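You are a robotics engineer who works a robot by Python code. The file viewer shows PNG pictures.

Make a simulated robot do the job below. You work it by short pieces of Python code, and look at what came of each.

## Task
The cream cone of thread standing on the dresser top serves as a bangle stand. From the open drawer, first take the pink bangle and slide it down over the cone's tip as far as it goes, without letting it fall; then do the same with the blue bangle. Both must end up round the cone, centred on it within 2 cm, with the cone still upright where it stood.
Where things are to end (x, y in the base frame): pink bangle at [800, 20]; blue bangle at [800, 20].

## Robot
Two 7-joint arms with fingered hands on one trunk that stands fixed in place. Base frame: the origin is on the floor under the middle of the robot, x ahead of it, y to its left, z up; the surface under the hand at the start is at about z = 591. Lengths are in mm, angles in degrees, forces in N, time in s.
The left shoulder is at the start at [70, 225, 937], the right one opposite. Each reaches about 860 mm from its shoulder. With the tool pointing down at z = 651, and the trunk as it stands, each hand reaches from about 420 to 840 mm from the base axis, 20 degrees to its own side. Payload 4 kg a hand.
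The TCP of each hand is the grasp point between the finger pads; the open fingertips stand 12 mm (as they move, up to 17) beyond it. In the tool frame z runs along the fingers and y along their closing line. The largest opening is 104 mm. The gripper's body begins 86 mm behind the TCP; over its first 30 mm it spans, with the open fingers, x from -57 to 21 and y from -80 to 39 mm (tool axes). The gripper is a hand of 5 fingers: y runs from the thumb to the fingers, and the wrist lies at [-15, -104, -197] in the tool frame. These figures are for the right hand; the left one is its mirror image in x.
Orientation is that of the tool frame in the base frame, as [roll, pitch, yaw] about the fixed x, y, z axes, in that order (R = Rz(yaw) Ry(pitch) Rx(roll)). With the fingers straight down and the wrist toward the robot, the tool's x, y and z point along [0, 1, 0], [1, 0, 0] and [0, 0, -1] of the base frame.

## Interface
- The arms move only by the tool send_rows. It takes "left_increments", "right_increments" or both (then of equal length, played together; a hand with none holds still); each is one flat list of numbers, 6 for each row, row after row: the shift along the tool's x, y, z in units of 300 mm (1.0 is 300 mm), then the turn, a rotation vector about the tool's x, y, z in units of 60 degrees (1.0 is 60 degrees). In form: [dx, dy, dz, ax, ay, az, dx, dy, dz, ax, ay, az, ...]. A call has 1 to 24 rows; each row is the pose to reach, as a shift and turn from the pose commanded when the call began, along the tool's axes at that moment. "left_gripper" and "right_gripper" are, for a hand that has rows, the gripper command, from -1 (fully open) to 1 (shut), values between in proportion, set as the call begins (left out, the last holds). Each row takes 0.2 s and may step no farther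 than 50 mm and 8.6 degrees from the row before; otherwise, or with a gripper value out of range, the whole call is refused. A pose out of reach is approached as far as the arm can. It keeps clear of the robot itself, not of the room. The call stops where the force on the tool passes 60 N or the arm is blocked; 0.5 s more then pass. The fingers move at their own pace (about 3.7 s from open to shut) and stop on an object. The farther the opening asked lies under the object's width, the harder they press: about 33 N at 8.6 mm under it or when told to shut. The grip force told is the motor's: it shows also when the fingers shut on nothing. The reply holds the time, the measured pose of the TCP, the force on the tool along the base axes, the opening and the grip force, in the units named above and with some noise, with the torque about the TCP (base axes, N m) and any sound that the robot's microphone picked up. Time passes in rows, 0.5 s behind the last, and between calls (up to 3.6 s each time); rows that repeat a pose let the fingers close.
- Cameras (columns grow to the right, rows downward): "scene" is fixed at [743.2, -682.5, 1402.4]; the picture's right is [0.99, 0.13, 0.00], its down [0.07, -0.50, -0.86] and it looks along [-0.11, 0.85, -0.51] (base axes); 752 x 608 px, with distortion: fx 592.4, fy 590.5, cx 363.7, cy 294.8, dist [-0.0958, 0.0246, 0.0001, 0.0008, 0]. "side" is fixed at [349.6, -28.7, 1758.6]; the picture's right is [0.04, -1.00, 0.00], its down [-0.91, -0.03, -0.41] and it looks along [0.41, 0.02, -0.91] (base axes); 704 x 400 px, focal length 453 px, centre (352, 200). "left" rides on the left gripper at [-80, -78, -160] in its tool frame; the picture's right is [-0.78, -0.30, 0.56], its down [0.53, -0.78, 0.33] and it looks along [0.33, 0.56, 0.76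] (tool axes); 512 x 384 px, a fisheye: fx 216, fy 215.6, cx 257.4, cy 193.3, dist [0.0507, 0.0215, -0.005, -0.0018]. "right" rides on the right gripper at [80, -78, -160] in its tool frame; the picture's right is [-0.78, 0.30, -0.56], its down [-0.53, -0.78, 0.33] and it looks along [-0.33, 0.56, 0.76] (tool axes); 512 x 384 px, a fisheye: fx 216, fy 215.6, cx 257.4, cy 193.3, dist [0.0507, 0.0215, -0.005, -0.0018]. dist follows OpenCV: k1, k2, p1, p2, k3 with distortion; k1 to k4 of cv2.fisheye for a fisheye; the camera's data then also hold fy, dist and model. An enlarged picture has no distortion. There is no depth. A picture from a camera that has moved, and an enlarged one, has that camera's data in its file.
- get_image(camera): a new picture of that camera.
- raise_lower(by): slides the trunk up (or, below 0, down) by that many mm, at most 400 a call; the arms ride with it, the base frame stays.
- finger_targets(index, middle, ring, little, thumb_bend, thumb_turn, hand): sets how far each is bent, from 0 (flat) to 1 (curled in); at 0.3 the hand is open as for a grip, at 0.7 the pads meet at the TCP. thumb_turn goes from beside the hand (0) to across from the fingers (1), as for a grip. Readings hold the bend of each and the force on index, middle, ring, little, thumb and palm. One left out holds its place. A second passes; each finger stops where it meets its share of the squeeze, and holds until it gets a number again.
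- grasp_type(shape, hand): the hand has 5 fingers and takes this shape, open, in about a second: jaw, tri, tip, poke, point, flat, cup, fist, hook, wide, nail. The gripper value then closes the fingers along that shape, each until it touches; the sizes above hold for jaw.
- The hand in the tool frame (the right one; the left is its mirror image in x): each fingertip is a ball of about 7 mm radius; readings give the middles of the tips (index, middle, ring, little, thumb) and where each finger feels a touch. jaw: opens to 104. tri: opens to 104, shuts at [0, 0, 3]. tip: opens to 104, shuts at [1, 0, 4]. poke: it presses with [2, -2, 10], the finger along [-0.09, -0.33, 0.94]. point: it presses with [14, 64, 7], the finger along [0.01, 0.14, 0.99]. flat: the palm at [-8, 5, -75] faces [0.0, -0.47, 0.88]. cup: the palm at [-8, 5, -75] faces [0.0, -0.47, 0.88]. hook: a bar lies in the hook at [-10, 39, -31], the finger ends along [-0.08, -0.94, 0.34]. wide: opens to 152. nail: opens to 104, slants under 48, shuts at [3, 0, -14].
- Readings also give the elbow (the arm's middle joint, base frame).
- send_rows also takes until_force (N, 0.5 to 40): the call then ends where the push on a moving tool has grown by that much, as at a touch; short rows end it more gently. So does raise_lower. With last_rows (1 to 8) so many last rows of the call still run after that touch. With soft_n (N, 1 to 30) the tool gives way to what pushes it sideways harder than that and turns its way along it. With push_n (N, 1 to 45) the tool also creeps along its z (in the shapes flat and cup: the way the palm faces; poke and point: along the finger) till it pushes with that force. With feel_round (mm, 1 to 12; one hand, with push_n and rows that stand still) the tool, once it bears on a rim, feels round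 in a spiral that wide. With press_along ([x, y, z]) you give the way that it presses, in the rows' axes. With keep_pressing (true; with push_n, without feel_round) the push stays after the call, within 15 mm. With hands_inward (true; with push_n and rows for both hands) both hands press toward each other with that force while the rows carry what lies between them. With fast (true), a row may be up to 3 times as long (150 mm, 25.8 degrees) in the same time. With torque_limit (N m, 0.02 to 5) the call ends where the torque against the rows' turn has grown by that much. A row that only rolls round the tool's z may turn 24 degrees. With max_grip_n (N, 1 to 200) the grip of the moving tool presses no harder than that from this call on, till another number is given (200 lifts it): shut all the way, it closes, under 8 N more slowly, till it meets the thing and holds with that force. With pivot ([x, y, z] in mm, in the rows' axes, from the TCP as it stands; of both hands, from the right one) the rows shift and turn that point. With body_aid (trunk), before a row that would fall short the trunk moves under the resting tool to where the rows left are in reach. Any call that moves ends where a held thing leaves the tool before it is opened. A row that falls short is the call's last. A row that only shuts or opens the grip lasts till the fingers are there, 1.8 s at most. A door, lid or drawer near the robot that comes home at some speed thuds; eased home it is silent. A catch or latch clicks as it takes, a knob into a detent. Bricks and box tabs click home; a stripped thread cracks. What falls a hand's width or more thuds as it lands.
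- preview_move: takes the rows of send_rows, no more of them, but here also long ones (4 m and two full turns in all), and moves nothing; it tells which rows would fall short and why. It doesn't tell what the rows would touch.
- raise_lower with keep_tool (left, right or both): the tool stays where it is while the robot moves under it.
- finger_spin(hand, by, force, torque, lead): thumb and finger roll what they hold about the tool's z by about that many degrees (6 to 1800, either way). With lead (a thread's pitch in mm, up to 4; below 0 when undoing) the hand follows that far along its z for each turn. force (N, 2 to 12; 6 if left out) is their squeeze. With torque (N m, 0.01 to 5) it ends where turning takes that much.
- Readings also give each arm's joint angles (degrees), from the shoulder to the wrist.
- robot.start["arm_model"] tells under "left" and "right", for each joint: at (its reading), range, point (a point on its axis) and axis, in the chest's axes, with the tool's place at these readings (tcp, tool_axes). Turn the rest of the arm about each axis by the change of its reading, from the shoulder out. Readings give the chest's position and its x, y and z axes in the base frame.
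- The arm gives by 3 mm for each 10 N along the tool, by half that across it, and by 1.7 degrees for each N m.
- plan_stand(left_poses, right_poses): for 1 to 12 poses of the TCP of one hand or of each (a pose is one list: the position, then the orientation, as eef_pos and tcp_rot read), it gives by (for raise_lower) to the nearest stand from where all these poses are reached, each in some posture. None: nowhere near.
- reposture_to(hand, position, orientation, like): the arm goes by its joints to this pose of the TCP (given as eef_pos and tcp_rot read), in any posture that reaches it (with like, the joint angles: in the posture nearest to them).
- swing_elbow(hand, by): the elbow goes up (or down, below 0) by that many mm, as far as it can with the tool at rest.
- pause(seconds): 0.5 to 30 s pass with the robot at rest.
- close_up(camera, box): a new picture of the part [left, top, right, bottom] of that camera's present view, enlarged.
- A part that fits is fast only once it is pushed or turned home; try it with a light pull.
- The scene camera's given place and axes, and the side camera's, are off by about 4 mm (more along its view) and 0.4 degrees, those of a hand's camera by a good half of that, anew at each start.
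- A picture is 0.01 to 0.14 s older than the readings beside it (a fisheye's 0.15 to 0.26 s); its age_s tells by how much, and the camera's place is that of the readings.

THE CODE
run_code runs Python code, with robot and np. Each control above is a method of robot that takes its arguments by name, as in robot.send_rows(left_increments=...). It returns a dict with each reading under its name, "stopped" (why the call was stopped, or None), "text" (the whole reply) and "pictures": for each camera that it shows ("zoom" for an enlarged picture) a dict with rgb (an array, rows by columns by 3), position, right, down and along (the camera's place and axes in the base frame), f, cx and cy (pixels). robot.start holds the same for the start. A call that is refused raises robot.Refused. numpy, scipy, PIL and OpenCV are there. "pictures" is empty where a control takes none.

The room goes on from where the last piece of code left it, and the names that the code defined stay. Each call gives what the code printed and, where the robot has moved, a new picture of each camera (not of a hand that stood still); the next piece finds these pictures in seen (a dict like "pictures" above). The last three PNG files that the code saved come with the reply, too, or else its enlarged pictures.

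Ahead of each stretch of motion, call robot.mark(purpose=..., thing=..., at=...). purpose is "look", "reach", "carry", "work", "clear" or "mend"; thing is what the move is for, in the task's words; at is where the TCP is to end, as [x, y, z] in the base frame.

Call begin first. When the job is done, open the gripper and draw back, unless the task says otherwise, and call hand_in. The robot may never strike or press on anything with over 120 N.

Request:
begin()

```text
The code runs in /workdir/runs/start0.
time_s: 0.0
left_eef_pos: [513.7, 206.0, 1176.9]
left_tcp_rot: [-179.9, 0.0, 90.1]
left_contact_force: [-0.3, 0.5, 0.6]
left_moment: [0.03, 0.02, 0.01]
left_gripper_width: 103.7
left_grip_force: 0.0
left_shape: jaw
left_bend: [0.3, 0.3, 0.3, 0.3, 0.3, 0.97]
left_finger forces: [0.0, 0.0, 0.0, 0.0, 0.1, 0.0]
left_fingertips: [[-5.5, 57.5, 3.4], [10.1, 58.6, 3.7], [28.6, 59.8, 0.1], [43.2, 57.3, -19.4], [-0.2, -58.6, 1.8]]
left_joint angles: [128.2, 29.8, -63.8, 68.2, 80.5, -115.2, 36.5]
left_elbow: [295.3, 374.5, 1128.7]
right_eef_pos: [585.5, -238.7, 1227.8]
right_tcp_rot: [-180.0, -0.1, 90.0]
right_contact_force: [0.2, 0.2, 1.2]
right_moment: [-0.03, 0.0, 0.03]
right_gripper_width: 103.8
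right_grip_force: 0.1
right_shape: jaw
right_bend: [0.3, 0.3, 0.3, 0.3, 0.3, 0.97]
right_finger forces: [0.1, 0.0, 0.0, 0.0, 0.1, 0.1]
right_fingertips: [[6.9, 58.0, 3.5], [-11.3, 59.0, 3.9], [-28.2, 59.4, 0.1], [-43.3, 57.3, -18.1], [0.4, -59.1, 2.5]]
right_joint angles: [133.6, 8.9, -45.0, 18.4, 47.0, -109.5, 4.4]
right_elbow: [297.0, -261.8, 1172.2]
trunk travel left (down, up): [-432.0, 508.0]
chest position: [1.7, -0.1, 937.2]
chest axes: [[1.0, 0.0002, -0.0002], [-0.0002, 1.0, 0.0], [0.0002, 0.0, 1.0]]
at 0 s; pictures: scene, right, left, side
```

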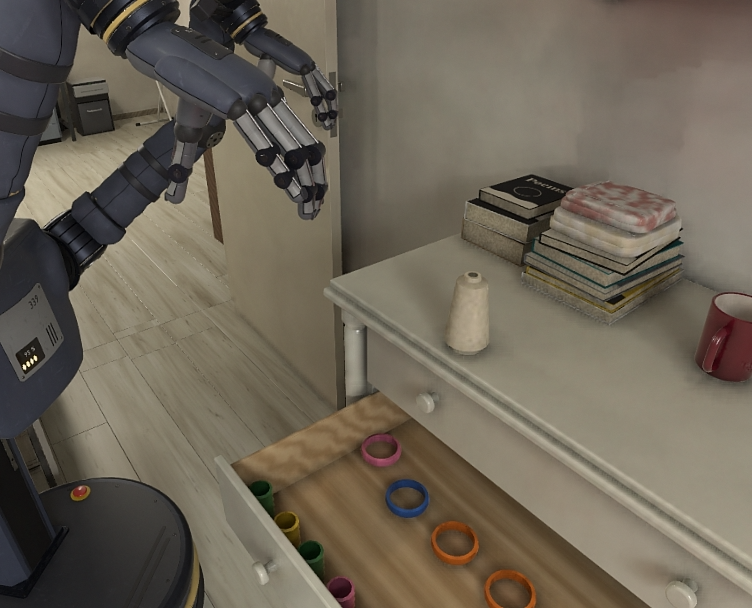

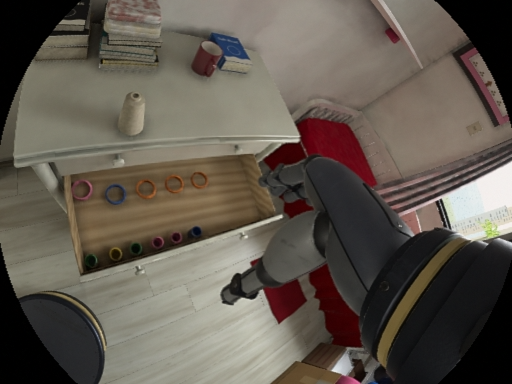

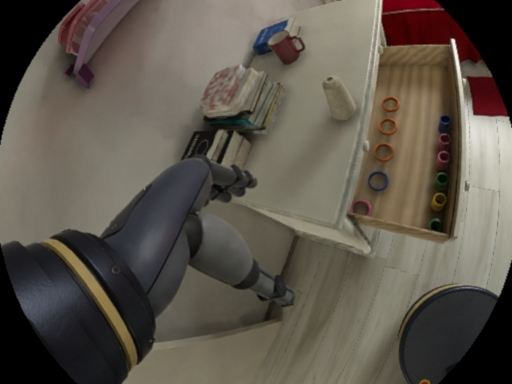

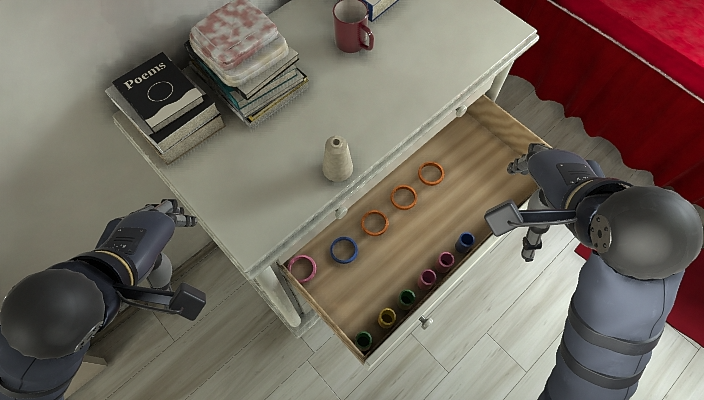

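```python
import json
print(robot.start.keys())
print(robot.start['arm_model'])
for k,v in robot.start['pictures'].items():
    print(k,{a:b for a,b in v.items() if a!='rgb'})
from PIL import Image
Z={}
def zoom(cam,box,name):
    r=robot.close_up(camera=cam,box=box)
    p=r['pictures']['zoom']; Z[name]=p
    Image.fromarray(p['rgb']).save(name+'.png')
    print(name,p['rgb'].shape,{a:b for a,b in p.items() if a!='rgb'})
    return p
zoom('scene',[330,410,470,540],'sc_b')
zoom('side',[270,215,380,305],'si_b')
zoom('scene',[410,255,530,375],'sc_c')
```

```text
dict_keys(['stopped', 'text', 'time_s', 'left_eef_pos', 'left_tcp_rot', 'left_contact_force', 'left_moment', 'left_gripper_width', 'left_grip_force', 'left_shape', 'left_bend', 'left_finger forces', 'left_fingertips', 'left_joint angles', 'left_elbow', 'right_eef_pos', 'right_tcp_rot', 'right_contact_force', 'right_moment', 'right_gripper_width', 'right_grip_force', 'right_shape', 'right_bend', 'right_finger forces', 'right_fingertips', 'right_joint angles', 'right_elbow', 'trunk travel left (down, up)', 'chest position', 'chest axes', 'pictures', 'arm_model'])
{'left': {'at': [128.23, 29.77, -63.84, 68.2, 80.49, -115.17, 36.55], 'range': [[-66.0, 170.0], [-23.0, 147.0], [-147.0, 147.0], [2.0, 144.0], [-164.0, 164.0], [-115.0, 115.0], [-172.0, 172.0]], 'point': [[69.8, 155.0, 0.1], [69.8, 225.0, 0.1], [137.3, 274.1, 53.3], [296.4, 373.2, 189.8], [340.7, 334.8, 272.3], [409.2, 221.2, 436.1], [442.3, 221.2, 392.1]], 'axis': [[0.0, -1.0, 0.0], [-0.6189, 0.0, 0.7855], [-0.6818, -0.4966, -0.5372], [0.7275, -0.3826, -0.5696], [-0.325, 0.539, -0.7771], [-0.4757, -0.8033, -0.3582], [-0.6015, 0.0, 0.7988]], 'slides': [False, False, False, False, False, False, False], 'tcp': [513.6, 206.2, 238.8], 'tool_axes': [[0.0, 1.0, 0.0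], [1.0, 0.0, -0.0003], [-0.0003, 0.0, -1.0]]}, 'right': {'at': [133.6, 8.94, -45.0, 18.39, 47.01, -109.53, 4.44], 'range': [[-66.0, 170.0], [-23.0, 147.0], [-147.0, 147.0], [2.0, 144.0], [-164.0, 164.0], [-115.0, 115.0], [-172.0, 172.0]], 'point': [[69.8, -155.0, 0.1], [69.8, -225.0, 0.1], [140.6, -240.4, 67.5], [297.7, -262.3, 236.7], [364.5, -269.3, 312.4], [480.4, -254.0, 487.8], [513.5, -254.0, 443.8]], 'axis': [[0.0, -1.0, 0.0], [0.6898, 0.0, -0.724], [0.7152, -0.1554, 0.6814], [-0.5673, -0.6986, 0.4361], [0.5499, 0.0729, 0.832], [0.0617, -0.997, 0.0466], [0.6012, -0.0002, -0.7991]], 'slides': [False, False, False, False, False, False, False], 'tcp': [584.7, -239.0, 290.4], 'tool_axes': [[0.0002, 1.0, -0.0001], [1.0, -0.0002, -0.0007], [-0.0007, -0.0001, -1.0]]}}
scene {'position': array([ 743.2, -682.5, 1402.4]), 'right': array([0.9915, 0.1299, 0.    ]), 'down': array([ 0.0658, -0.502 , -0.8623]), 'along': array([-0.112 ,  0.855 , -0.5063]), 'f': 592.4, 'cx': 363.7, 'cy': 294.8, 'fy': 590.5, 'dist': array([-0.0958,  0.0246,  0.0001,  0.0008,  0.    ]), 'model': 'radial', 'age_s': 0.066}
right {'position': array([ 507.9, -157.4, 1387. ]), 'right': array([ 0.297 , -0.7758,  0.5566]), 'down': array([-0.7768, -0.5353, -0.3317]), 'along': array([ 0.5553, -0.3338, -0.7617]), 'f': 216.0, 'cx': 257.4, 'cy': 193.3, 'fy': 215.6, 'dist': array([ 0.0507,  0.0215, -0.005 , -0.0018]), 'model': 'fisheye', 'age_s': 0.177}
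left {'position': array([ 436.5,  124.8, 1335.4]), 'right': array([-0.2961, -0.7765, -0.5562]), 'down': array([-0.7775,  0.5342, -0.3318]), 'along': array([ 0.5548,  0.3341, -0.762 ]), 'f': 216.0, 'cx': 257.4, 'cy': 193.3, 'fy': 215.6, 'dist': array([ 0.0507,  0.0215, -0.005 , -0.0018]), 'model': 'fisheye', 'age_s': 0.226}
side {'position': array([ 349.6,  -28.7, 1758.6]), 'right': array([ 0.038 , -0.9993,  0.    ]), 'down': array([-0.911 , -0.0346, -0.411 ]), 'along': array([ 0.4107,  0.0156, -0.9116]), 'f': 453.2, 'cx': 352.0, 'cy': 200.0, 'age_s': 0.104}
sc_b (605, 752, 3) {'position': array([ 743.2, -682.5, 1402.4]), 'right': array([0.9915, 0.1299, 0.    ]), 'down': array([ 0.0658, -0.502 , -0.8623]), 'along': array([-0.112 ,  0.855 , -0.5063]), 'f': 2663.1, 'cx': 209.8, 'cy': -521.5, 'age_s': 0.066}
si_b (400, 704, 3) {'position': array([ 349.6,  -28.7, 1758.6]), 'right': array([ 0.038 , -0.9993,  0.    ]), 'down': array([-0.911 , -0.0346, -0.411 ]), 'along': array([ 0.4107,  0.0156, -0.9116]), 'f': 2014.1, 'cx': 472.0, 'cy': -66.7, 'age_s': 0.104}
sc_c (605, 752, 3) {'position': array([ 743.2, -682.5, 1402.4]), 'right': array([0.9915, 0.1299, 0.    ]), 'down': array([ 0.0658, -0.502 , -0.8623]), 'along': array([-0.112 ,  0.855 , -0.5063]), 'f': 2954.1, 'cx': -157.6, 'cy': 200.5, 'age_s': 0.066}
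at 0 s; pictures: sc_b.png, si_b.png, sc_c.png
```

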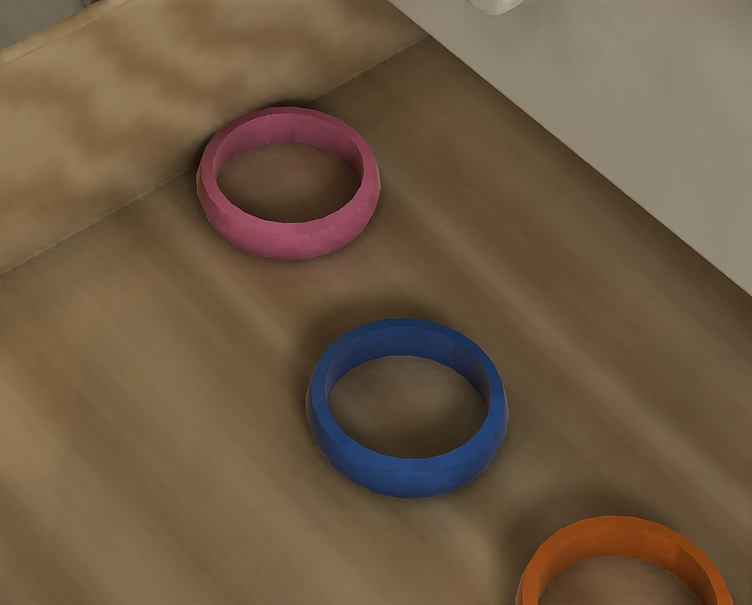

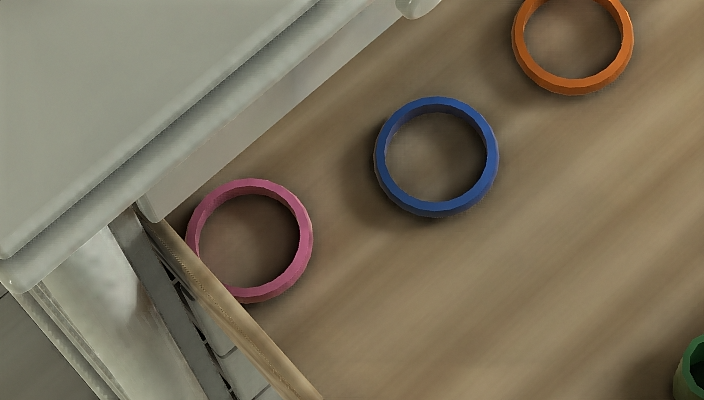

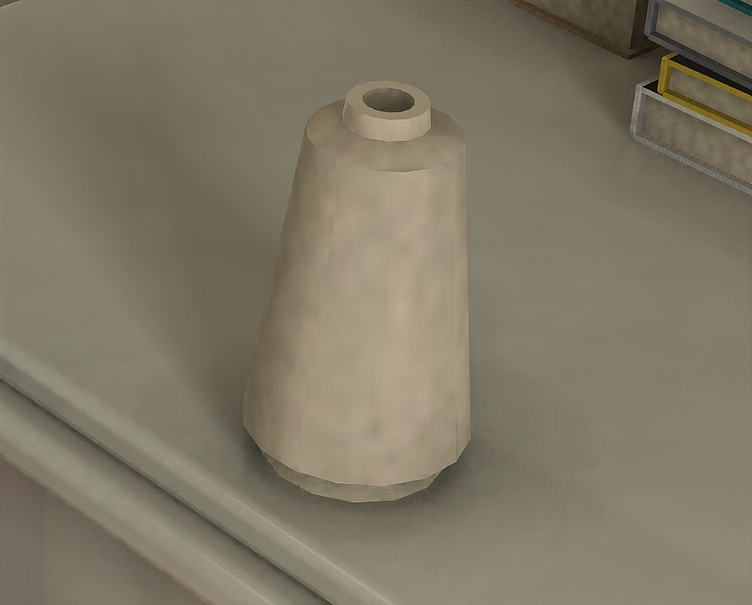

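```python
zoom('side',[300,125,380,195],'si_c')
zoom('left',[330,160,410,230],'l_b')
zoom('right',[55,160,145,225],'r_b')
```

```text
si_c (400, 704, 3) {'position': array([ 349.6,  -28.7, 1758.6]), 'right': array([ 0.038 , -0.9993,  0.    ]), 'down': array([-0.911 , -0.0346, -0.411 ]), 'along': array([ 0.4107,  0.0156, -0.9116]), 'f': 2589.5, 'cx': 420.6, 'cy': 428.6, 'age_s': 0.104}
l_b (512, 512, 3) {'position': array([ 436.5,  124.8, 1335.4]), 'right': array([-0.2961, -0.7765, -0.5562]), 'down': array([-0.7775,  0.5342, -0.3318]), 'along': array([ 0.5548,  0.3341, -0.762 ]), 'f': 1064.8, 'cx': -370.0, 'cy': 246.0, 'age_s': 0.226}
r_b (512, 512, 3) {'position': array([ 507.9, -157.4, 1387. ]), 'right': array([ 0.297 , -0.7758,  0.5566]), 'down': array([-0.7768, -0.5353, -0.3317]), 'along': array([ 0.5553, -0.3338, -0.7617]), 'f': 744.7, 'cx': 931.1, 'cy': 259.6, 'age_s': 0.177}
at 0 s; pictures: si_c.png, l_b.png, r_b.png
```

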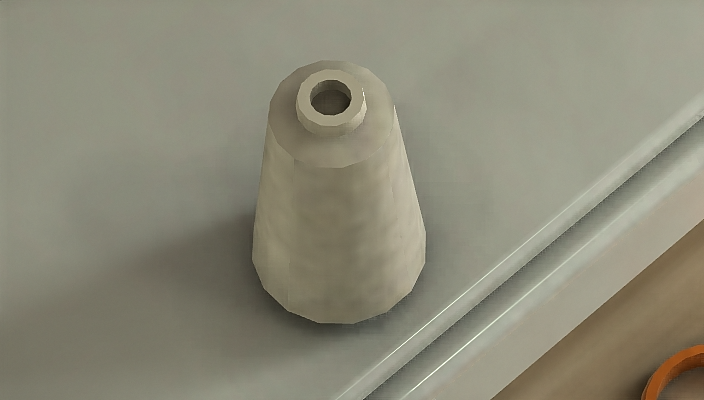

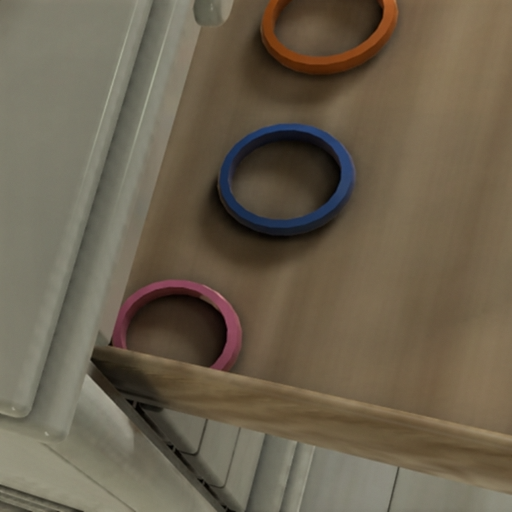

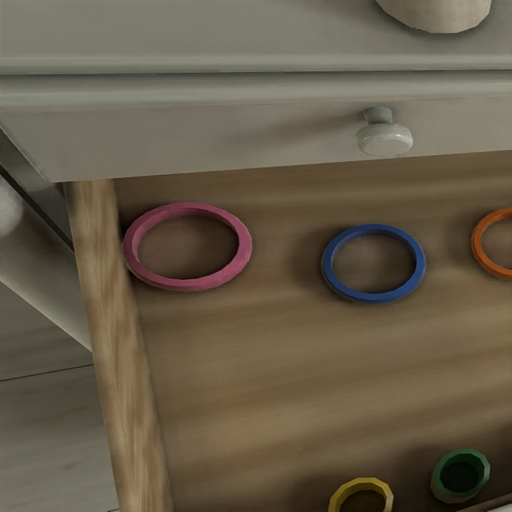

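```python
import cv2
from scipy.spatial.transform import Rotation as Rot
from scipy.optimize import least_squares
def camR(p): 
    M=np.array([p['right'],p['down'],p['along']],float); U,S,Vt=np.linalg.svd(M); return U@Vt
def K(p): return np.array([[p['f'],0,p['cx']],[0,p.get('fy',p['f']),p['cy']],[0,0,1.]])
def ray(p,uv):
    uv=np.array(uv,float).reshape(1,1,2)
    m=p.get('model')
    if m=='fisheye': n=cv2.fisheye.undistortPoints(uv,K(p),np.array(p['dist'],float)).ravel()
    elif m=='radial': n=cv2.undistortPoints(uv,K(p),np.array(p['dist'],float)).ravel()
    else: n=np.array([(uv[0,0,0]-p['cx'])/p['f'],(uv[0,0,1]-p['cy'])/p['f']])
    d=camR(p).T@np.array([n[0],n[1],1.]); return np.array(p['position'],float),d/np.linalg.norm(d)
def proj(p,X):
    X=np.array(X,float).reshape(-1,3); c=(X-np.array(p['position']))@camR(p).T
    m=p.get('model')
    if m=='fisheye': u,_=cv2.fisheye.projectPoints(c.reshape(-1,1,3),np.zeros(3),np.zeros(3),K(p),np.array(p['dist'],float))
    elif m=='radial': u,_=cv2.projectPoints(c.reshape(-1,1,3),np.zeros(3),np.zeros(3),K(p),np.array(p['dist'],float))
    else: u=c[:,:2]/c[:,2:]*p['f']+[p['cx'],p['cy']]
    return u.reshape(-1,2)
def tri(obs):
    A=np.zeros((3,3));b=np.zeros(3);rs=[ray(p,uv) for p,uv in obs]
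    for o,d in rs:
        M=np.eye(3)-np.outer(d,d);A+=M;b+=M@o
    X=np.linalg.solve(A,b)
    return X.round(1),[round(float(np.linalg.norm(np.cross(X-o,d))),1) for o,d in rs]
def onz(p,uv,z):
    o,d=ray(p,uv); return o+d*(z-o[2])/d[2]
S=robot.start['pictures']
print('cone tip',tri([(Z['sc_c'],(388,100)),(Z['si_c'],(331,97))]))
print('cone tip',tri([(Z['sc_c'],(388,100)),(Z['si_c'],(331,97)),(S['right'],(136,96)),(S['left'],(329.5,79.5))]))
print('pink',tri([(Z['sc_b'],(289,169)),(Z['si_b'],(249,238))]))
print('blue',tri([(Z['sc_b'],(408,393)),(Z['si_b'],(436,153))]))
print('pink',tri([(Z['sc_b'],(289,169)),(Z['si_b'],(249,238)),(Z['r_b'],(186,243))]))
print('blue',tri([(Z['sc_b'],(408,393)),(Z['si_b'],(436,153)),(Z['r_b'],(373,260)),(Z['l_b'],(286,176))]))
zoom('side',[230,190,430,390],'si_d')
zoom('scene',[200,270,520,600],'sc_d')
zoom('right',[10,130,180,300],'r_d')
```

```text
cone tip (array([ 796.7,   17.8, 1029.4]), [0.4, 0.4])
cone tip (array([ 796.7,   16.5, 1028.9]), [1.3, 1.2, 1.7, 1.3])
pink (array([670.1, 115.6, 602. ]), [1.5, 1.5])
blue (array([726.6,   7.7, 601.6]), [1.2, 1.2])
pink (array([670.9, 114.9, 602.7]), [0.9, 2.3, 1.8])
blue (array([725.9,   5.9, 603.8]), [1.8, 1.7, 2.7, 4.0])
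si_d (400, 704, 3) {'position': array([ 349.6,  -28.7, 1758.6]), 'right': array([ 0.038 , -0.9993,  0.    ]), 'down': array([-0.911 , -0.0346, -0.411 ]), 'along': array([ 0.4107,  0.0156, -0.9116]), 'f': 906.3, 'cx': 396.0, 'cy': 20.0, 'age_s': 0.104}
sc_d (605, 752, 3) {'position': array([ 743.2, -682.5, 1402.4]), 'right': array([0.9915, 0.1299, 0.    ]), 'down': array([ 0.0658, -0.502 , -0.8623]), 'along': array([-0.112 ,  0.855 , -0.5063]), 'f': 1050.4, 'cx': 383.2, 'cy': 44.4, 'age_s': 0.066}
r_d (512, 512, 3) {'position': array([ 507.9, -157.4, 1387. ]), 'right': array([ 0.297 , -0.7758,  0.5566]), 'down': array([-0.7768, -0.5353, -0.3317]), 'along': array([ 0.5553, -0.3338, -0.7617]), 'f': 194.9, 'cx': 417.8, 'cy': 93.9, 'age_s': 0.177}
at 0 s; pictures: si_d.png, sc_d.png, r_d.png
```

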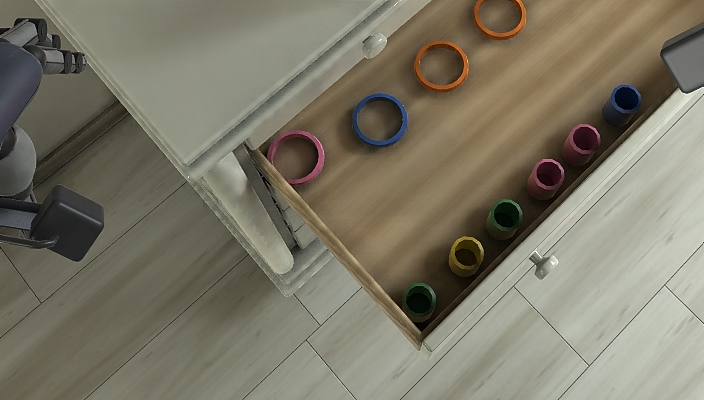

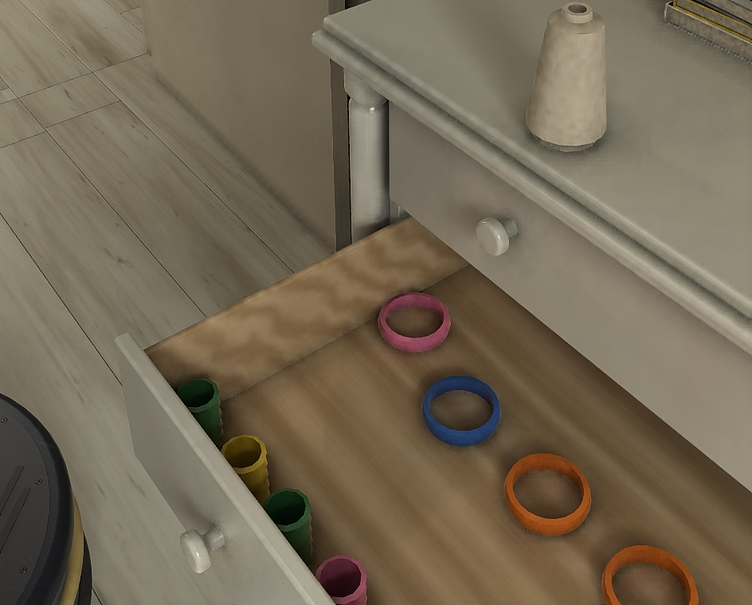

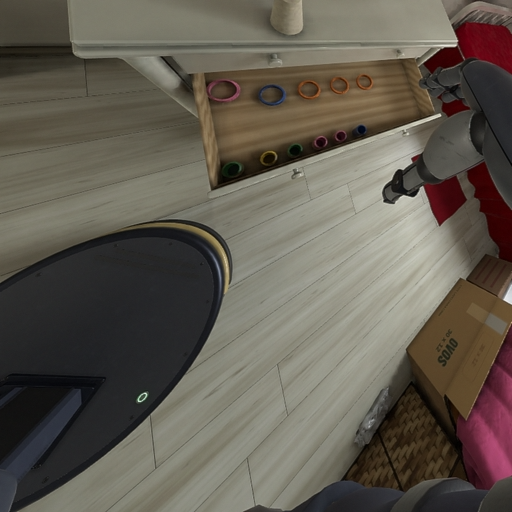

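```python
zoom('side',[235,240,315,300],'si_e')
zoom('scene',[310,260,450,430],'sc_e')
zoom('side',[335,310,445,380],'si_f')
```

```text
si_e (400, 704, 3) {'position': array([ 349.6,  -28.7, 1758.6]), 'right': array([ 0.038 , -0.9993,  0.    ]), 'down': array([-0.911 , -0.0346, -0.411 ]), 'along': array([ 0.4107,  0.0156, -0.9116]), 'f': 3021.1, 'cx': 865.3, 'cy': -266.7, 'age_s': 0.104}
sc_e (605, 752, 3) {'position': array([ 743.2, -682.5, 1402.4]), 'right': array([0.9915, 0.1299, 0.    ]), 'down': array([ 0.0658, -0.502 , -0.8623]), 'along': array([-0.112 ,  0.855 , -0.5063]), 'f': 2090.9, 'cx': 317.9, 'cy': 123.4, 'age_s': 0.066}
si_f (400, 704, 3) {'position': array([ 349.6,  -28.7, 1758.6]), 'right': array([ 0.038 , -0.9993,  0.    ]), 'down': array([-0.911 , -0.0346, -0.411 ]), 'along': array([ 0.4107,  0.0156, -0.9116]), 'f': 2589.5, 'cx': 134.9, 'cy': -628.6, 'age_s': 0.104}
at 0 s; pictures: si_e.png, sc_e.png, si_f.png
```

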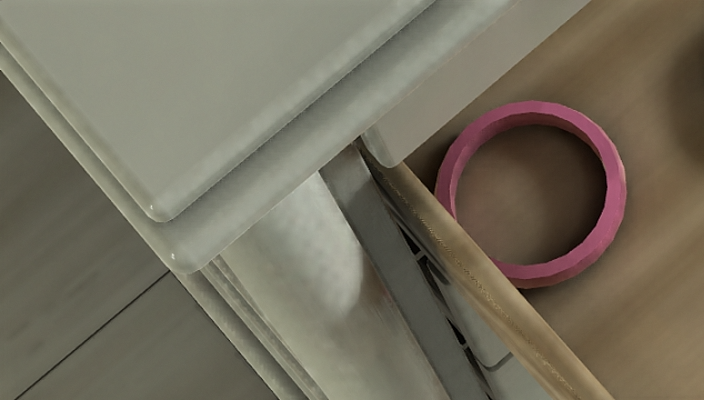

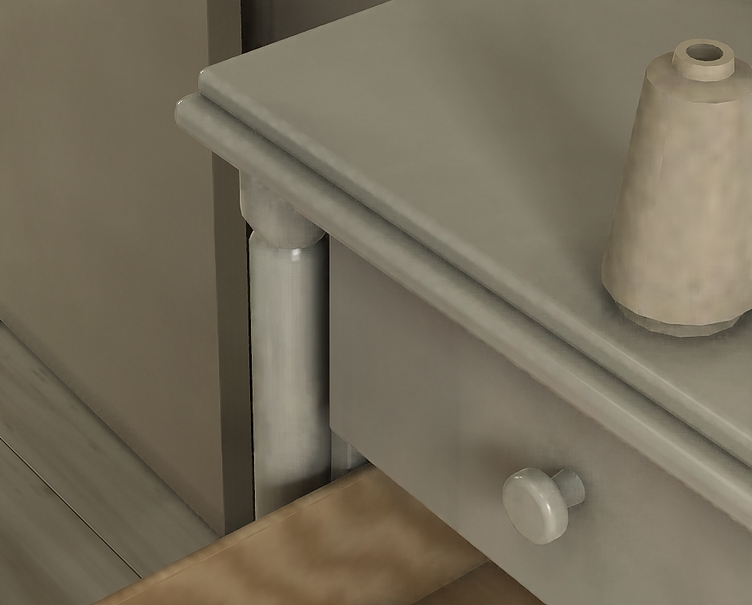

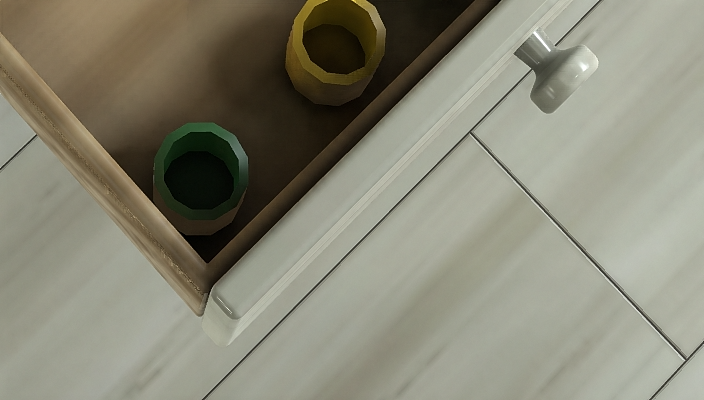

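```python
zoom('scene',[200,440,370,605],'sc_f')
zoom('side',[310,185,400,250],'si_g')
zoom('side',[450,15,570,135],'si_h')
```

```text
sc_f (605, 752, 3) {'position': array([ 743.2, -682.5, 1402.4]), 'right': array([0.9915, 0.1299, 0.    ]), 'down': array([ 0.0658, -0.502 , -0.8623]), 'along': array([-0.112 ,  0.855 , -0.5063]), 'f': 2046.4, 'cx': 657.7, 'cy': -506.2, 'age_s': 0.066}
si_g (400, 704, 3) {'position': array([ 349.6,  -28.7, 1758.6]), 'right': array([ 0.038 , -0.9993,  0.    ]), 'down': array([-0.911 , -0.0346, -0.411 ]), 'along': array([ 0.4107,  0.0156, -0.9116]), 'f': 2788.7, 'cx': 333.5, 'cy': 92.3, 'age_s': 0.104}
si_h (400, 704, 3) {'position': array([ 349.6,  -28.7, 1758.6]), 'right': array([ 0.038 , -0.9993,  0.    ]), 'down': array([-0.911 , -0.0346, -0.411 ]), 'along': array([ 0.4107,  0.0156, -0.9116]), 'f': 1510.5, 'cx': -174.7, 'cy': 616.7, 'age_s': 0.104}
at 0 s; pictures: sc_f.png, si_g.png, si_h.png
```

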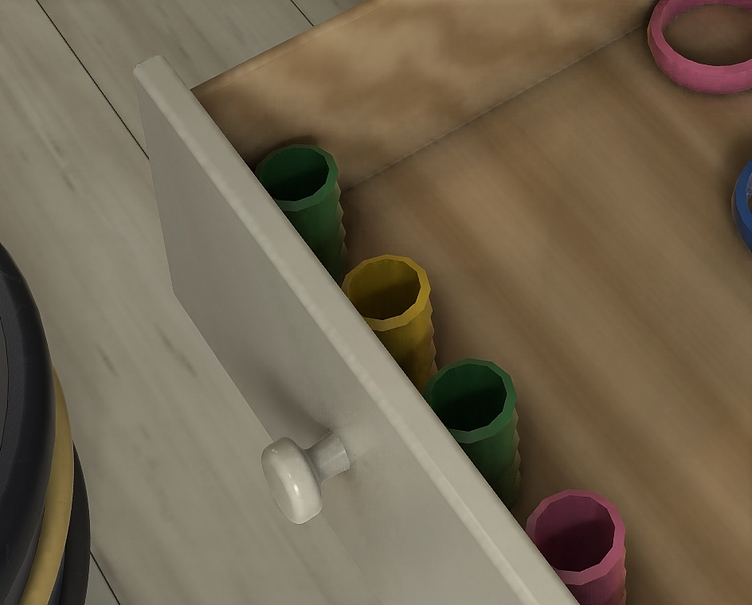

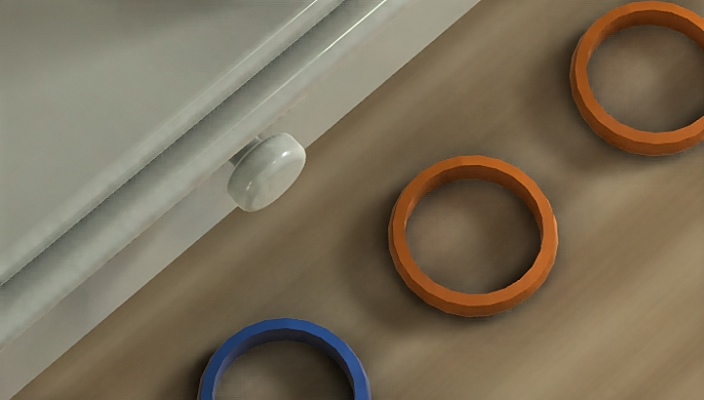

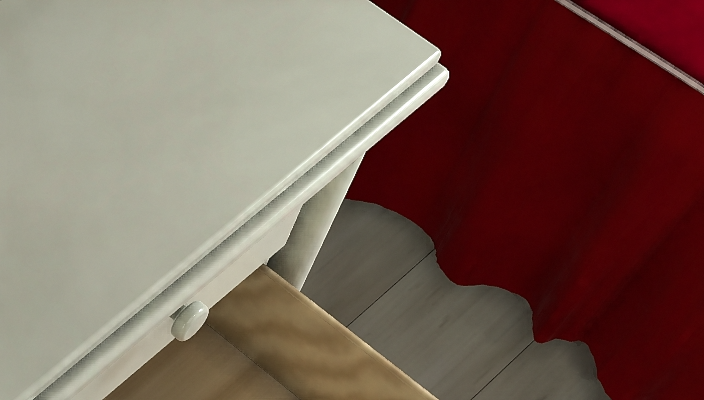

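```python
c1=tri([(Z['si_e'],(156,213)),(Z['sc_e'],(202,72))]);print('top corner',c1)
c2=tri([(Z['si_e'],(179,265)),(Z['sc_e'],(177,105))]);print('mould corner',c2)
c3=tri([(Z['si_e'],(388,166)),(Z['sc_e'],(331,427))]);print('upper drawer front lower corner',c3)
kn=tri([(Z['si_g'],(273,178)),(Z['sc_e'],(528,509))]);print('knob',kn)
fr=tri([(Z['si_f'],(222,303)),(Z['sc_f'],(148,63))]);print('front corner',fr)
g=tri([(Z['si_f'],(201,171)),(Z['sc_f'],(297,178))]);print('green',g)
y=tri([(Z['si_f'],(337,38)),(Z['sc_f'],(387,293))]);print('yellow',y)
far=onz(Z['si_h'],(440,52),c1[0][2]);print(far)
u=(far-c1[0]);u[2]=0;u/=np.linalg.norm(u);print(u,np.degrees(np.arctan2(u[1],u[0])))
# scene edge
a=onz(S['scene'],(751,567),c1[0][2]);b=onz(Z['sc_e'],(202,72),c1[0][2]);print(np.degrees(np.arctan2(*(a-b)[[1,0]])))
n=np.array([-u[1],u[0],0]) # into dresser
O=np.array([670.1,115.6,0])
def D(X): X=np.array(X,float)-O; return np.array([X@u,X@n,X[2]]).round(1)
for nm,X in [('top',c1[0]),('mould',c2[0]),('upfront',c3[0]),('knob',kn[0]),('front',fr[0]),('green',g[0]),('yel',y[0]),('cone',(796.7,17.8,1029.4)),('blue',(726.6,7.7,601.6))]: print(nm,D(X))
# wall base
for uv in [(2,272),(160,188),(320,100),(428,38)]: print('wallbase',D(onz(Z['sc_b'],uv,591)))
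print(D(onz(Z['sc_f'],(345,192),591)))
for z in (680,690,700,710):
    print(z,'wall top side', D(onz(Z['si_e'],(403,163),z)),D(onz(Z['si_e'],(612,398),z)),D(onz(Z['si_f'],(208,263),z)),'scene',D(onz(Z['sc_e'],(372,466),z)),D(onz(Z['sc_f'],(195,92),z)))
```

```text
top corner (array([572.8, 183.3, 913.7]), [0.8, 0.8])
mould corner (array([561.4, 178.4, 897.6]), [0.3, 0.3])
upper drawer front lower corner (array([640.5, 150. , 730.7]), [0.4, 0.4])
knob (array([742.5,   8.7, 809. ]), [0.5, 0.5])
front corner (array([432.1, -58.6, 720.8]), [0.1, 0.1])
green (array([490.2, -50.3, 645.5]), [1.0, 1.0])
yellow (array([ 546.8, -106.3,  644.6]), [1.1, 1.1])
[1204.2478496  -450.16328221  913.7       ]
[ 0.70597922 -0.70823254  0.        ] -45.0912915398862
-45.487935058603234
top [-116.6  -21.1  913.7]
mould [-121.2  -32.6  897.6]
upfront [-45.3   3.3 730.7]
knob [126.8 -24.2 809. ]
front [ -44.6 -291.5  720.8]
green [  -9.5 -244.5  645.5]
yel [  70.1 -244.   644.6]
cone [ 158.6   20.6 1029.4]
blue [116.3 -36.2 601.6]
wallbase [ -34.1 -117.7  591. ]
wallbase [-32.3 -40.5 591. ]
wallbase [-31.8  44.9 591. ]
wallbase [-32.7 107.6 591. ]
[ -32.2 -209.7  591. ]
680 wall top side [-36.8  16.4 680. ] [ -36.7 -101.3  680. ] [ -35.3 -275.4  680. ] scene [-55.8  39.8 680. ] [ -54.3 -269.   680. ]
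690 wall top side [-37.6  13.2 690. ] [ -37.5 -103.4  690. ] [ -36.2 -275.9  690. ] scene [-46.5  32.2 690. ] [ -45.  -272.3  690. ]
700 wall top side [-38.4  10.  700. ] [ -38.3 -105.5  700. ] [ -37.  -276.4  700. ] scene [-37.2  24.6 700. ] [ -35.7 -275.7  700. ]
710 wall top side [-39.2   6.8 710. ] [ -39.1 -107.6  710. ] [ -37.8 -276.9  710. ] scene [-27.9  16.9 710. ] [ -26.4 -279.   710. ]
at 0 s; pictures: none, as the robot has not moved
```

```python
zoom('scene',[90,0,360,230],'sc_h0')
zoom('side',[470,120,640,280],'si_h0')
zoom('right',[200,130,420,320],'r_h0')
```

```text
sc_h0 (605, 752, 3) {'position': array([ 743.2, -682.5, 1402.4]), 'right': array([0.9915, 0.1299, 0.    ]), 'down': array([ 0.0658, -0.502 , -0.8623]), 'along': array([-0.112 ,  0.855 , -0.5063]), 'f': 1470.0, 'cx': 735.7, 'cy': 766.8, 'age_s': 0.066}
si_h0 (400, 704, 3) {'position': array([ 349.6,  -28.7, 1758.6]), 'right': array([ 0.038 , -0.9993,  0.    ]), 'down': array([-0.911 , -0.0346, -0.411 ]), 'along': array([ 0.4107,  0.0156, -0.9116]), 'f': 1132.9, 'cx': -155.5, 'cy': 200.0, 'age_s': 0.104}
r_h0 (512, 512, 3) {'position': array([ 507.9, -157.4, 1387. ]), 'right': array([ 0.297 , -0.7758,  0.5566]), 'down': array([-0.7768, -0.5353, -0.3317]), 'along': array([ 0.5553, -0.3338, -0.7617]), 'f': 391.1, 'cx': 117.4, 'cy': 172.0, 'age_s': 0.177}
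at 0 s; pictures: sc_h0.png, si_h0.png, r_h0.png
```

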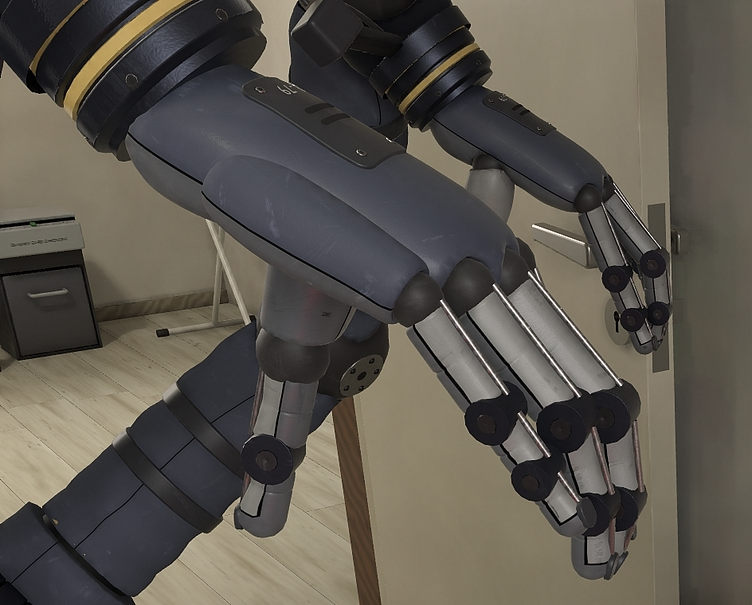

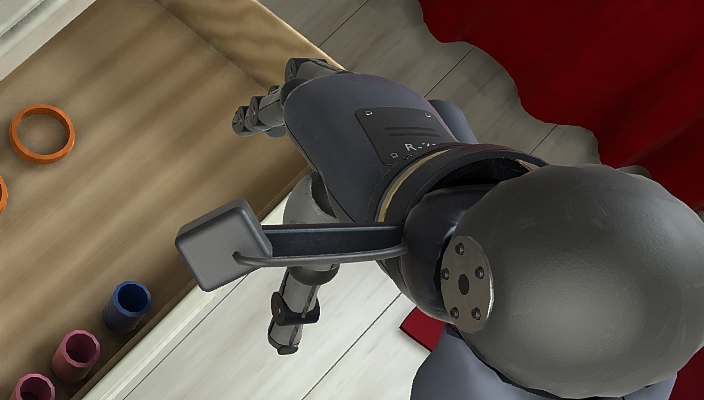

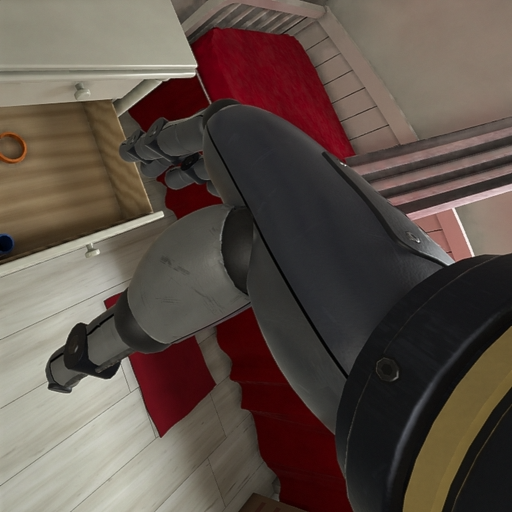

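```python
def circ(c,r,N=360):
    t=np.linspace(0,2*np.pi,N,endpoint=False); return np.array(c,float)+np.c_[r*np.cos(t),r*np.sin(t),0*t]
def ext(p,c,r):
    q=proj(p,circ(c,r)); return np.array([q[:,0].min(),q[:,0].max(),q[:,1].min(),q[:,1].max()])
# cone from the scene view; axis fixed
ax=np.array([796.7,17.8])
def fitc(p,l,r_,bot):
    s=least_squares(lambda v:(lambda e:[e[1]-e[0]-(r_-l),e[3]-bot])(ext(p,[*ax,v[0]],v[1])),[980,25]); return s.x.round(1)
print('scene: shoulder',fitc(Z['sc_c'],305,466,172),'widest',fitc(Z['sc_c'],243,471,486),'foot',fitc(Z['sc_c'],265,446,503),'tip',fitc(Z['sc_c'],345,431,119))
print('side: shoulder',fitc(Z['si_c'],267,396,169),'widest',fitc(Z['si_c'],252,427,325),'tip',fitc(Z['si_c'],297,365,126))
def fitr(p,l,r_,top,bot,z):
    s=least_squares(lambda v:ext(p,[v[0],v[1],z],v[2])-[l,r_,top,bot],[700,50,30]); return s.x.round(1),s.fun.round(1)
print('pink inner top',fitr(Z['sc_b'],214,364,113,223,607),fitr(Z['si_e'],455,608,113,264,607))
print('blue inner top',fitr(Z['sc_b'],325,491,327,459,607),fitr(Z['si_b'],385,487,105,202,607))
c=fitr(Z['sc_b'],325,491,327,459,607)[0]
for h in (14,16,18,20): print(h,ext(Z['sc_b'],[c[0],c[1],607-h],c[2])[2],'obs 356', ext(Z['sc_b'],[c[0],c[1],607-h/2],37.5).round(),'obs 306 509')
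r0=robot.start
def pose(r,h='right'): return np.array(r[h+'_eef_pos'],float),Rot.from_euler('xyz',r[h+'_tcp_rot'],degrees=True).as_matrix()
def onx(p,uv,r,x,h='right'):
    P,R=pose(r,h);o,d=ray(p,uv);o=R.T@(o-P);d=R.T@d;return (o+d*(x-o[0])/d[0]).round(1)
for nm,uv,x in [('lMCP',(417,297),-48),('lPIP',(495,415),-47),('lDIP',(537,477),-45),('ltip',(575,520),-43),('rMCP',(470,288),-30),('rPIP',(570,420),-29),('rtip',(592,558),-28),('mMCP',(500,272),-10),('mPIP',(612,412),-10),('tMCP',(295,352),0),('tIP',(272,455),0),('ttip',(260,520),0),('back',(420,160),-10),('back2',(260,75),-10),('palm',(350,305),-48),('palm2',(210,218),-45),('cuff',(266,55),-15),('cuff2',(105,160),-15)]:
    print(nm,onx(Z['sc_h0'],uv,r0,x))
```

```text
scene: shoulder [1019.8   21.2] widest [927.1  31.8] foot [916.7  25.4] tip [1030.1   11.2]
side: shoulder [1018.5   21.4] widest [925.1  31.9] tip [1028.7   11.2]
pink inner top (array([671.7, 112.9,  30.8]), array([-0.2,  0.1,  0.2, -0.2])) (array([668.4, 114.2,  30.1]), array([-0.6,  0.6,  0.6, -0.6]))
blue inner top (array([727.6,   4.6,  30.8]), array([ 0.2, -0.2, -0.3,  0.3])) (array([723.6,   7. ,  30.4]), array([ 0.1, -0.1, -0.1,  0.1]))
14 352.03066533209494 obs 356 [307. 508. 326. 488.] obs 306 509
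16 355.6429034413461 obs 356 [307. 508. 328. 489.] obs 306 509
18 359.2480225424064 obs 356 [307. 508. 329. 491.] obs 306 509
20 362.84604365979794 obs 356 [307. 507. 331. 493.] obs 306 509
lMCP [-48.   18.2 -82.2]
lPIP [-47.   37.  -49.9]
lDIP [-45.   47.4 -31.5]
ltip [-43.   57.4 -18.1]
rMCP [-30.   27.7 -80.9]
rPIP [-29.   54.2 -43.6]
rtip [-28.   58.4   0. ]
mMCP [-10.   31.  -81.2]
mPIP [-10.   62.7 -40.6]
tMCP [  0.  -40.5 -52.8]
tIP [  0.  -53.8 -18.7]
ttip [  0.  -61.9   4.2]
back [ -10.    10.1 -111.6]
back2 [ -10.   -34.  -133.1]
palm [-48.   -1.1 -79.5]
palm2 [ -45.   -38.9 -100.9]
cuff [ -15.   -29.2 -138.6]
cuff2 [ -15.   -82.7 -110.6]
at 0 s; pictures: none, as the robot has not moved
```

```python
robot.mark(purpose='reach',thing='pink bangle',at=[670,114,605])
r=robot.finger_targets(hand='right',index=0.35,thumb_bend=0.35,middle=0.0,ring=0.0,little=0.0)
print(r['text'])
zoom('scene',[110,0,400,240],'sc_h1')
zoom('side',[450,90,640,280],'si_h1')
zoom('right',[200,110,400,320],'r_h1')
```

```text
time_s: 1.3
left_eef_pos: [513.7, 205.8, 1177.0]
left_tcp_rot: [-179.9, 0.0, 90.1]
left_contact_force: [-0.7, 0.3, 0.0]
left_mean force: [-0.18, -0.21, 0.12]
left_moment: [-0.04, 0.0, 0.02]
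left_gripper_width: 103.7
left_grip_force: 0.0
left_shape: jaw
left_bend: [0.3, 0.3, 0.3, 0.3, 0.3, 0.97]
left_finger forces: [0.1, 0.1, 0.1, 0.0, 0.0, 0.0]
left_fingertips: [[-5.5, 57.5, 3.4], [10.1, 58.6, 3.7], [28.6, 59.8, 0.1], [43.2, 57.3, -19.4], [-0.2, -58.6, 1.8]]
left_joint angles: [128.2, 29.8, -63.8, 68.2, 80.5, -115.2, 36.5]
left_elbow: [297.9, 373.0, 1124.3]
right_eef_pos: [585.5, -238.9, 1227.8]
right_tcp_rot: [-180.0, -0.1, 90.0]
right_contact_force: [0.3, 0.5, 1.2]
right_mean force: [-0.12, -0.26, 0.09]
right_moment: [-0.02, -0.01, 0.01]
right_gripper_width: 91.2
right_grip_force: 0.0
right_shape: fingers
right_bend: [0.35, 0.03, 0.01, 0.07, 0.33, 1.0]
right_finger forces: [0.1, 0.0, 0.0, 0.1, 0.0, 0.1]
right_fingertips: [[6.3, 52.6, 4.4], [-11.5, 103.1, -15.4], [-33.0, 96.3, -24.4], [-51.0, 71.9, -31.0], [1.5, -54.2, 2.5]]
right_joint angles: [133.6, 8.9, -45.0, 18.4, 47.0, -109.5, 4.4]
right_elbow: [297.0, -261.8, 1172.2]
trunk travel left (down, up): [-432.0, 508.0]
chest position: [1.7, -0.1, 937.2]
chest axes: [[1.0, 0.0, -0.0002], [0.0, 1.0, 0.0], [0.0002, 0.0, 1.0]]
sc_h1 (605, 752, 3) {'position': array([ 743.2, -682.5, 1402.4]), 'right': array([0.9915, 0.1299, 0.    ]), 'down': array([ 0.0658, -0.502 , -0.8623]), 'along': array([-0.112 ,  0.855 , -0.5063]), 'f': 1416.3, 'cx': 647.9, 'cy': 736.8, 'age_s': 0.104}
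si_h1 (400, 704, 3) {'position': array([ 349.6,  -28.7, 1758.6]), 'right': array([ 0.038 , -0.9993,  0.    ]), 'down': array([-0.911 , -0.0346, -0.411 ]), 'along': array([ 0.4107,  0.0156, -0.9116]), 'f': 954.0, 'cx': -37.1, 'cy': 231.6, 'age_s': 0.076}
r_h1 (512, 512, 3) {'position': array([ 507.8, -157.5, 1387. ]), 'right': array([ 0.2968, -0.7759,  0.5566]), 'down': array([-0.7769, -0.5351, -0.3318]), 'along': array([ 0.5553, -0.334 , -0.7617]), 'f': 422.3, 'cx': 141.2, 'cy': 194.9, 'age_s': 0.183}
at 1 s; pictures: scene, right, side, sc_h1.png, si_h1.png, r_h1.png
```

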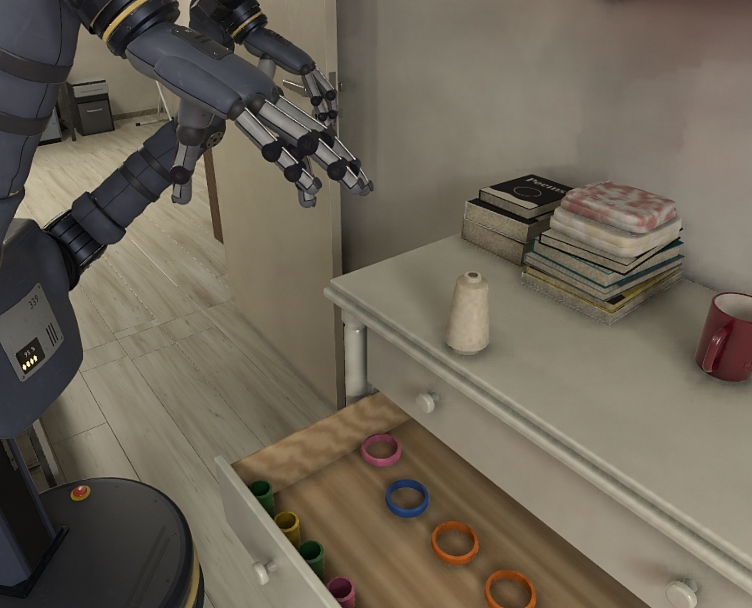

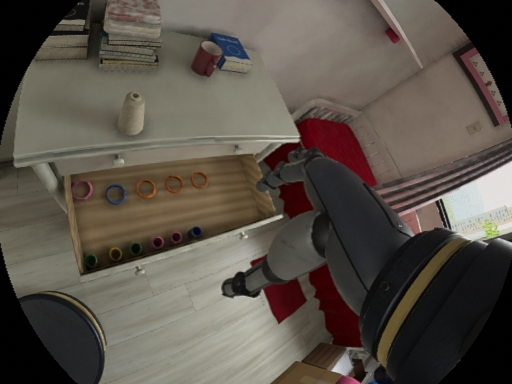

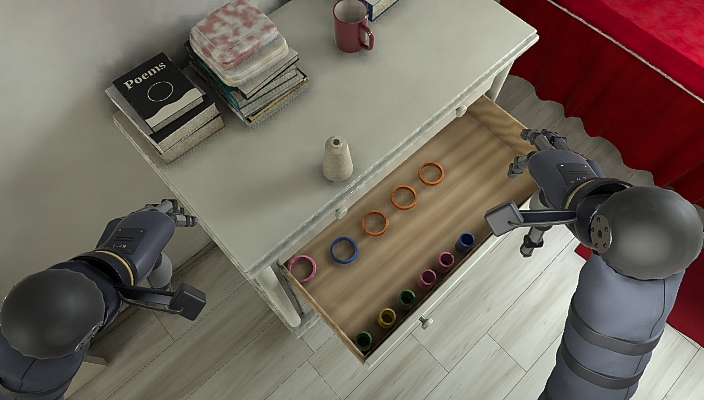

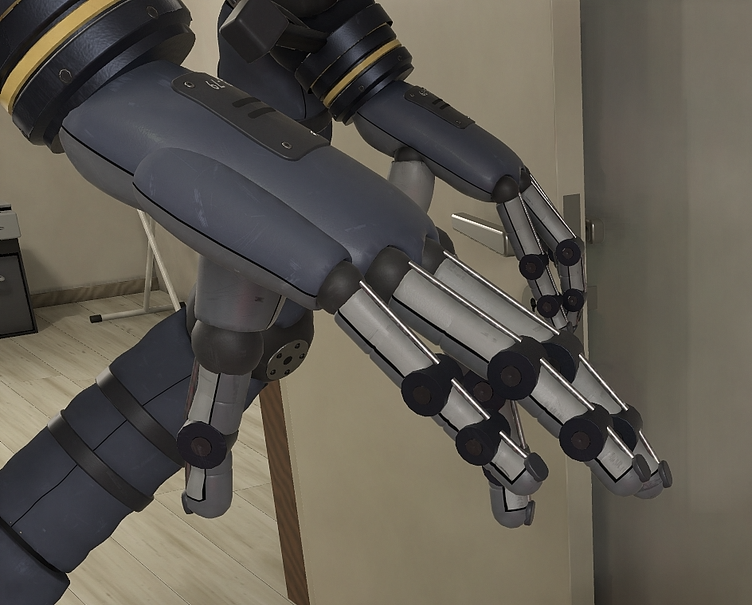

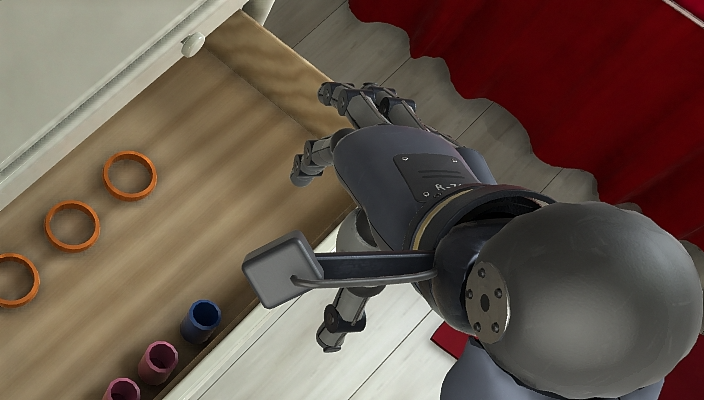

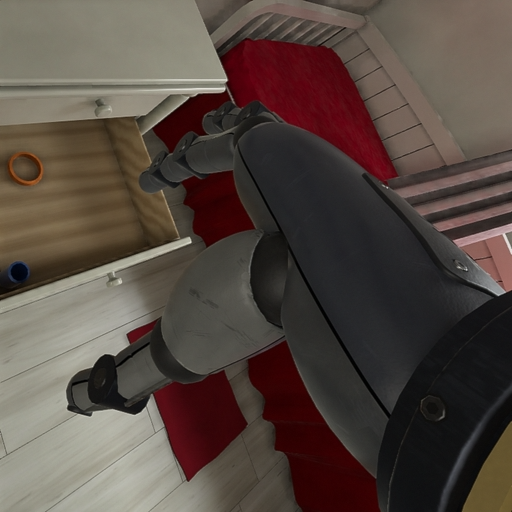

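```python
last=r
def T(X,r):P,R=pose(r);return (R.T@(np.array(X)-P)).round(1)
for nm,uv,x in [('lPIP',(428,388),-52),('lDIP',(480,440),-52),('rPIP',(517,370),-33),('rDIP',(585,433),-33),('mPIP',(560,360),-11),('mDIP',(620,428),-11)]: print(nm,onx(Z['sc_h1'],uv,r,x))
for nm,o in [('iPIP',[(Z['si_h1'],(325,152)),(Z['r_h1'],(188,153)),(Z['sc_h1'],(483,390))]),('iMCP',[(Z['si_h1'],(350,157)),(Z['r_h1'],(258,148))]),('tMCP',[(Z['r_h1'],(175,350)),(Z['sc_h1'],(228,345))]),('tbase',[(Z['r_h1'],(275,278)),(Z['sc_h1'],(250,250))]),('ttip',[(Z['r_h1'],(84,392)),(Z['sc_h1'],(208,497))]),('itip',[(Z['r_h1'],(152,180)),(Z['sc_h1'],(511,508))])]:
    X,e=tri(o);print(nm,T(X,r),e)
print('books',onz(S['side'],(251,128),914).round(),onz(S['scene'],(610,325),914).round(),onz(S['side'],(167,165),914).round(),'mug',onz(S['scene'],(725,368),914).round())
print('orange',D(onz(S['side'],(375.5,222),607)),D(onz(S['side'],(403.5,196),607)))
print('back corner',D(onz(S['side'],(113,117),914)))
AM=robot.start['arm_model']['right']
def fk(q,chest):
    pts=[np.array(p,float) for p in AM['point']];axs=[np.array(a,float) for a in AM['axis']]
    R=np.eye(3);t=np.zeros(3);out=[]
    for i in range(7):
        out.append(R@pts[i]+t+chest)
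        Ri=Rot.from_rotvec(axs[i]/np.linalg.norm(axs[i])*np.radians(q[i]-AM['at'][i])).as_matrix()
        t=t+R@(pts[i]-Ri@pts[i]);R=R@Ri
    return R@np.array(AM['tcp'])+t+chest,R@np.array(AM['tool_axes']).T,out
print(fk(AM['at'],np.array([1.7,0,937.2]))[:2])
p=np.array(AM['point']);print(np.linalg.norm(p[3]-p[1]),np.linalg.norm(p[5]-p[3]))
for i in (2,4):
    a=np.array(AM['axis'][i]);print(i,'elbow offset',np.linalg.norm(np.cross(p[3]-p[i],a)))
```

```text
lPIP [-52.   42.4 -54.6]
lDIP [-52.   56.9 -39.8]
rPIP [-33.   64.6 -55.3]
rDIP [-33.   84.7 -36.8]
mPIP [-11.   73.4 -52.5]
mDIP [-11.   92.1 -31.5]
iPIP [ 10.2  44.8 -36.4] [3.1, 3.5, 1.9]
iMCP [ 14.8  18.  -83.2] [1.7, 1.7]
tMCP [  3.6 -40.  -49.4] [0.8, 0.8]
tbase [ -0.5 -22.9 -82. ] [3.9, 3.9]
ttip [  2.1 -54.1   3.7] [1.6, 1.6]
itip [ 7.  52.   3.9] [1.0, 1.0]
books [895. 215. 914.] [1018.  101.  914.] [796. 380. 914.] mug [1157.    8.  914.]
orange [230.7 -39.3 607. ] [342.4 -36.3 607. ]
back corner [-119.2  461.2  914. ]
(array([ 586.4, -239. , 1227.6]), array([[ 2.e-04,  1.e+00, -7.e-04],
       [ 1.e+00, -2.e-04, -1.e-04],
       [-1.e-04, -7.e-04, -1.e+00]]))
330.61950940620545 310.64350950889025
2 elbow offset 20.02151715684901
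4 elbow offset 19.98203041710727
at 1 s; pictures: none, as the robot has not moved
```

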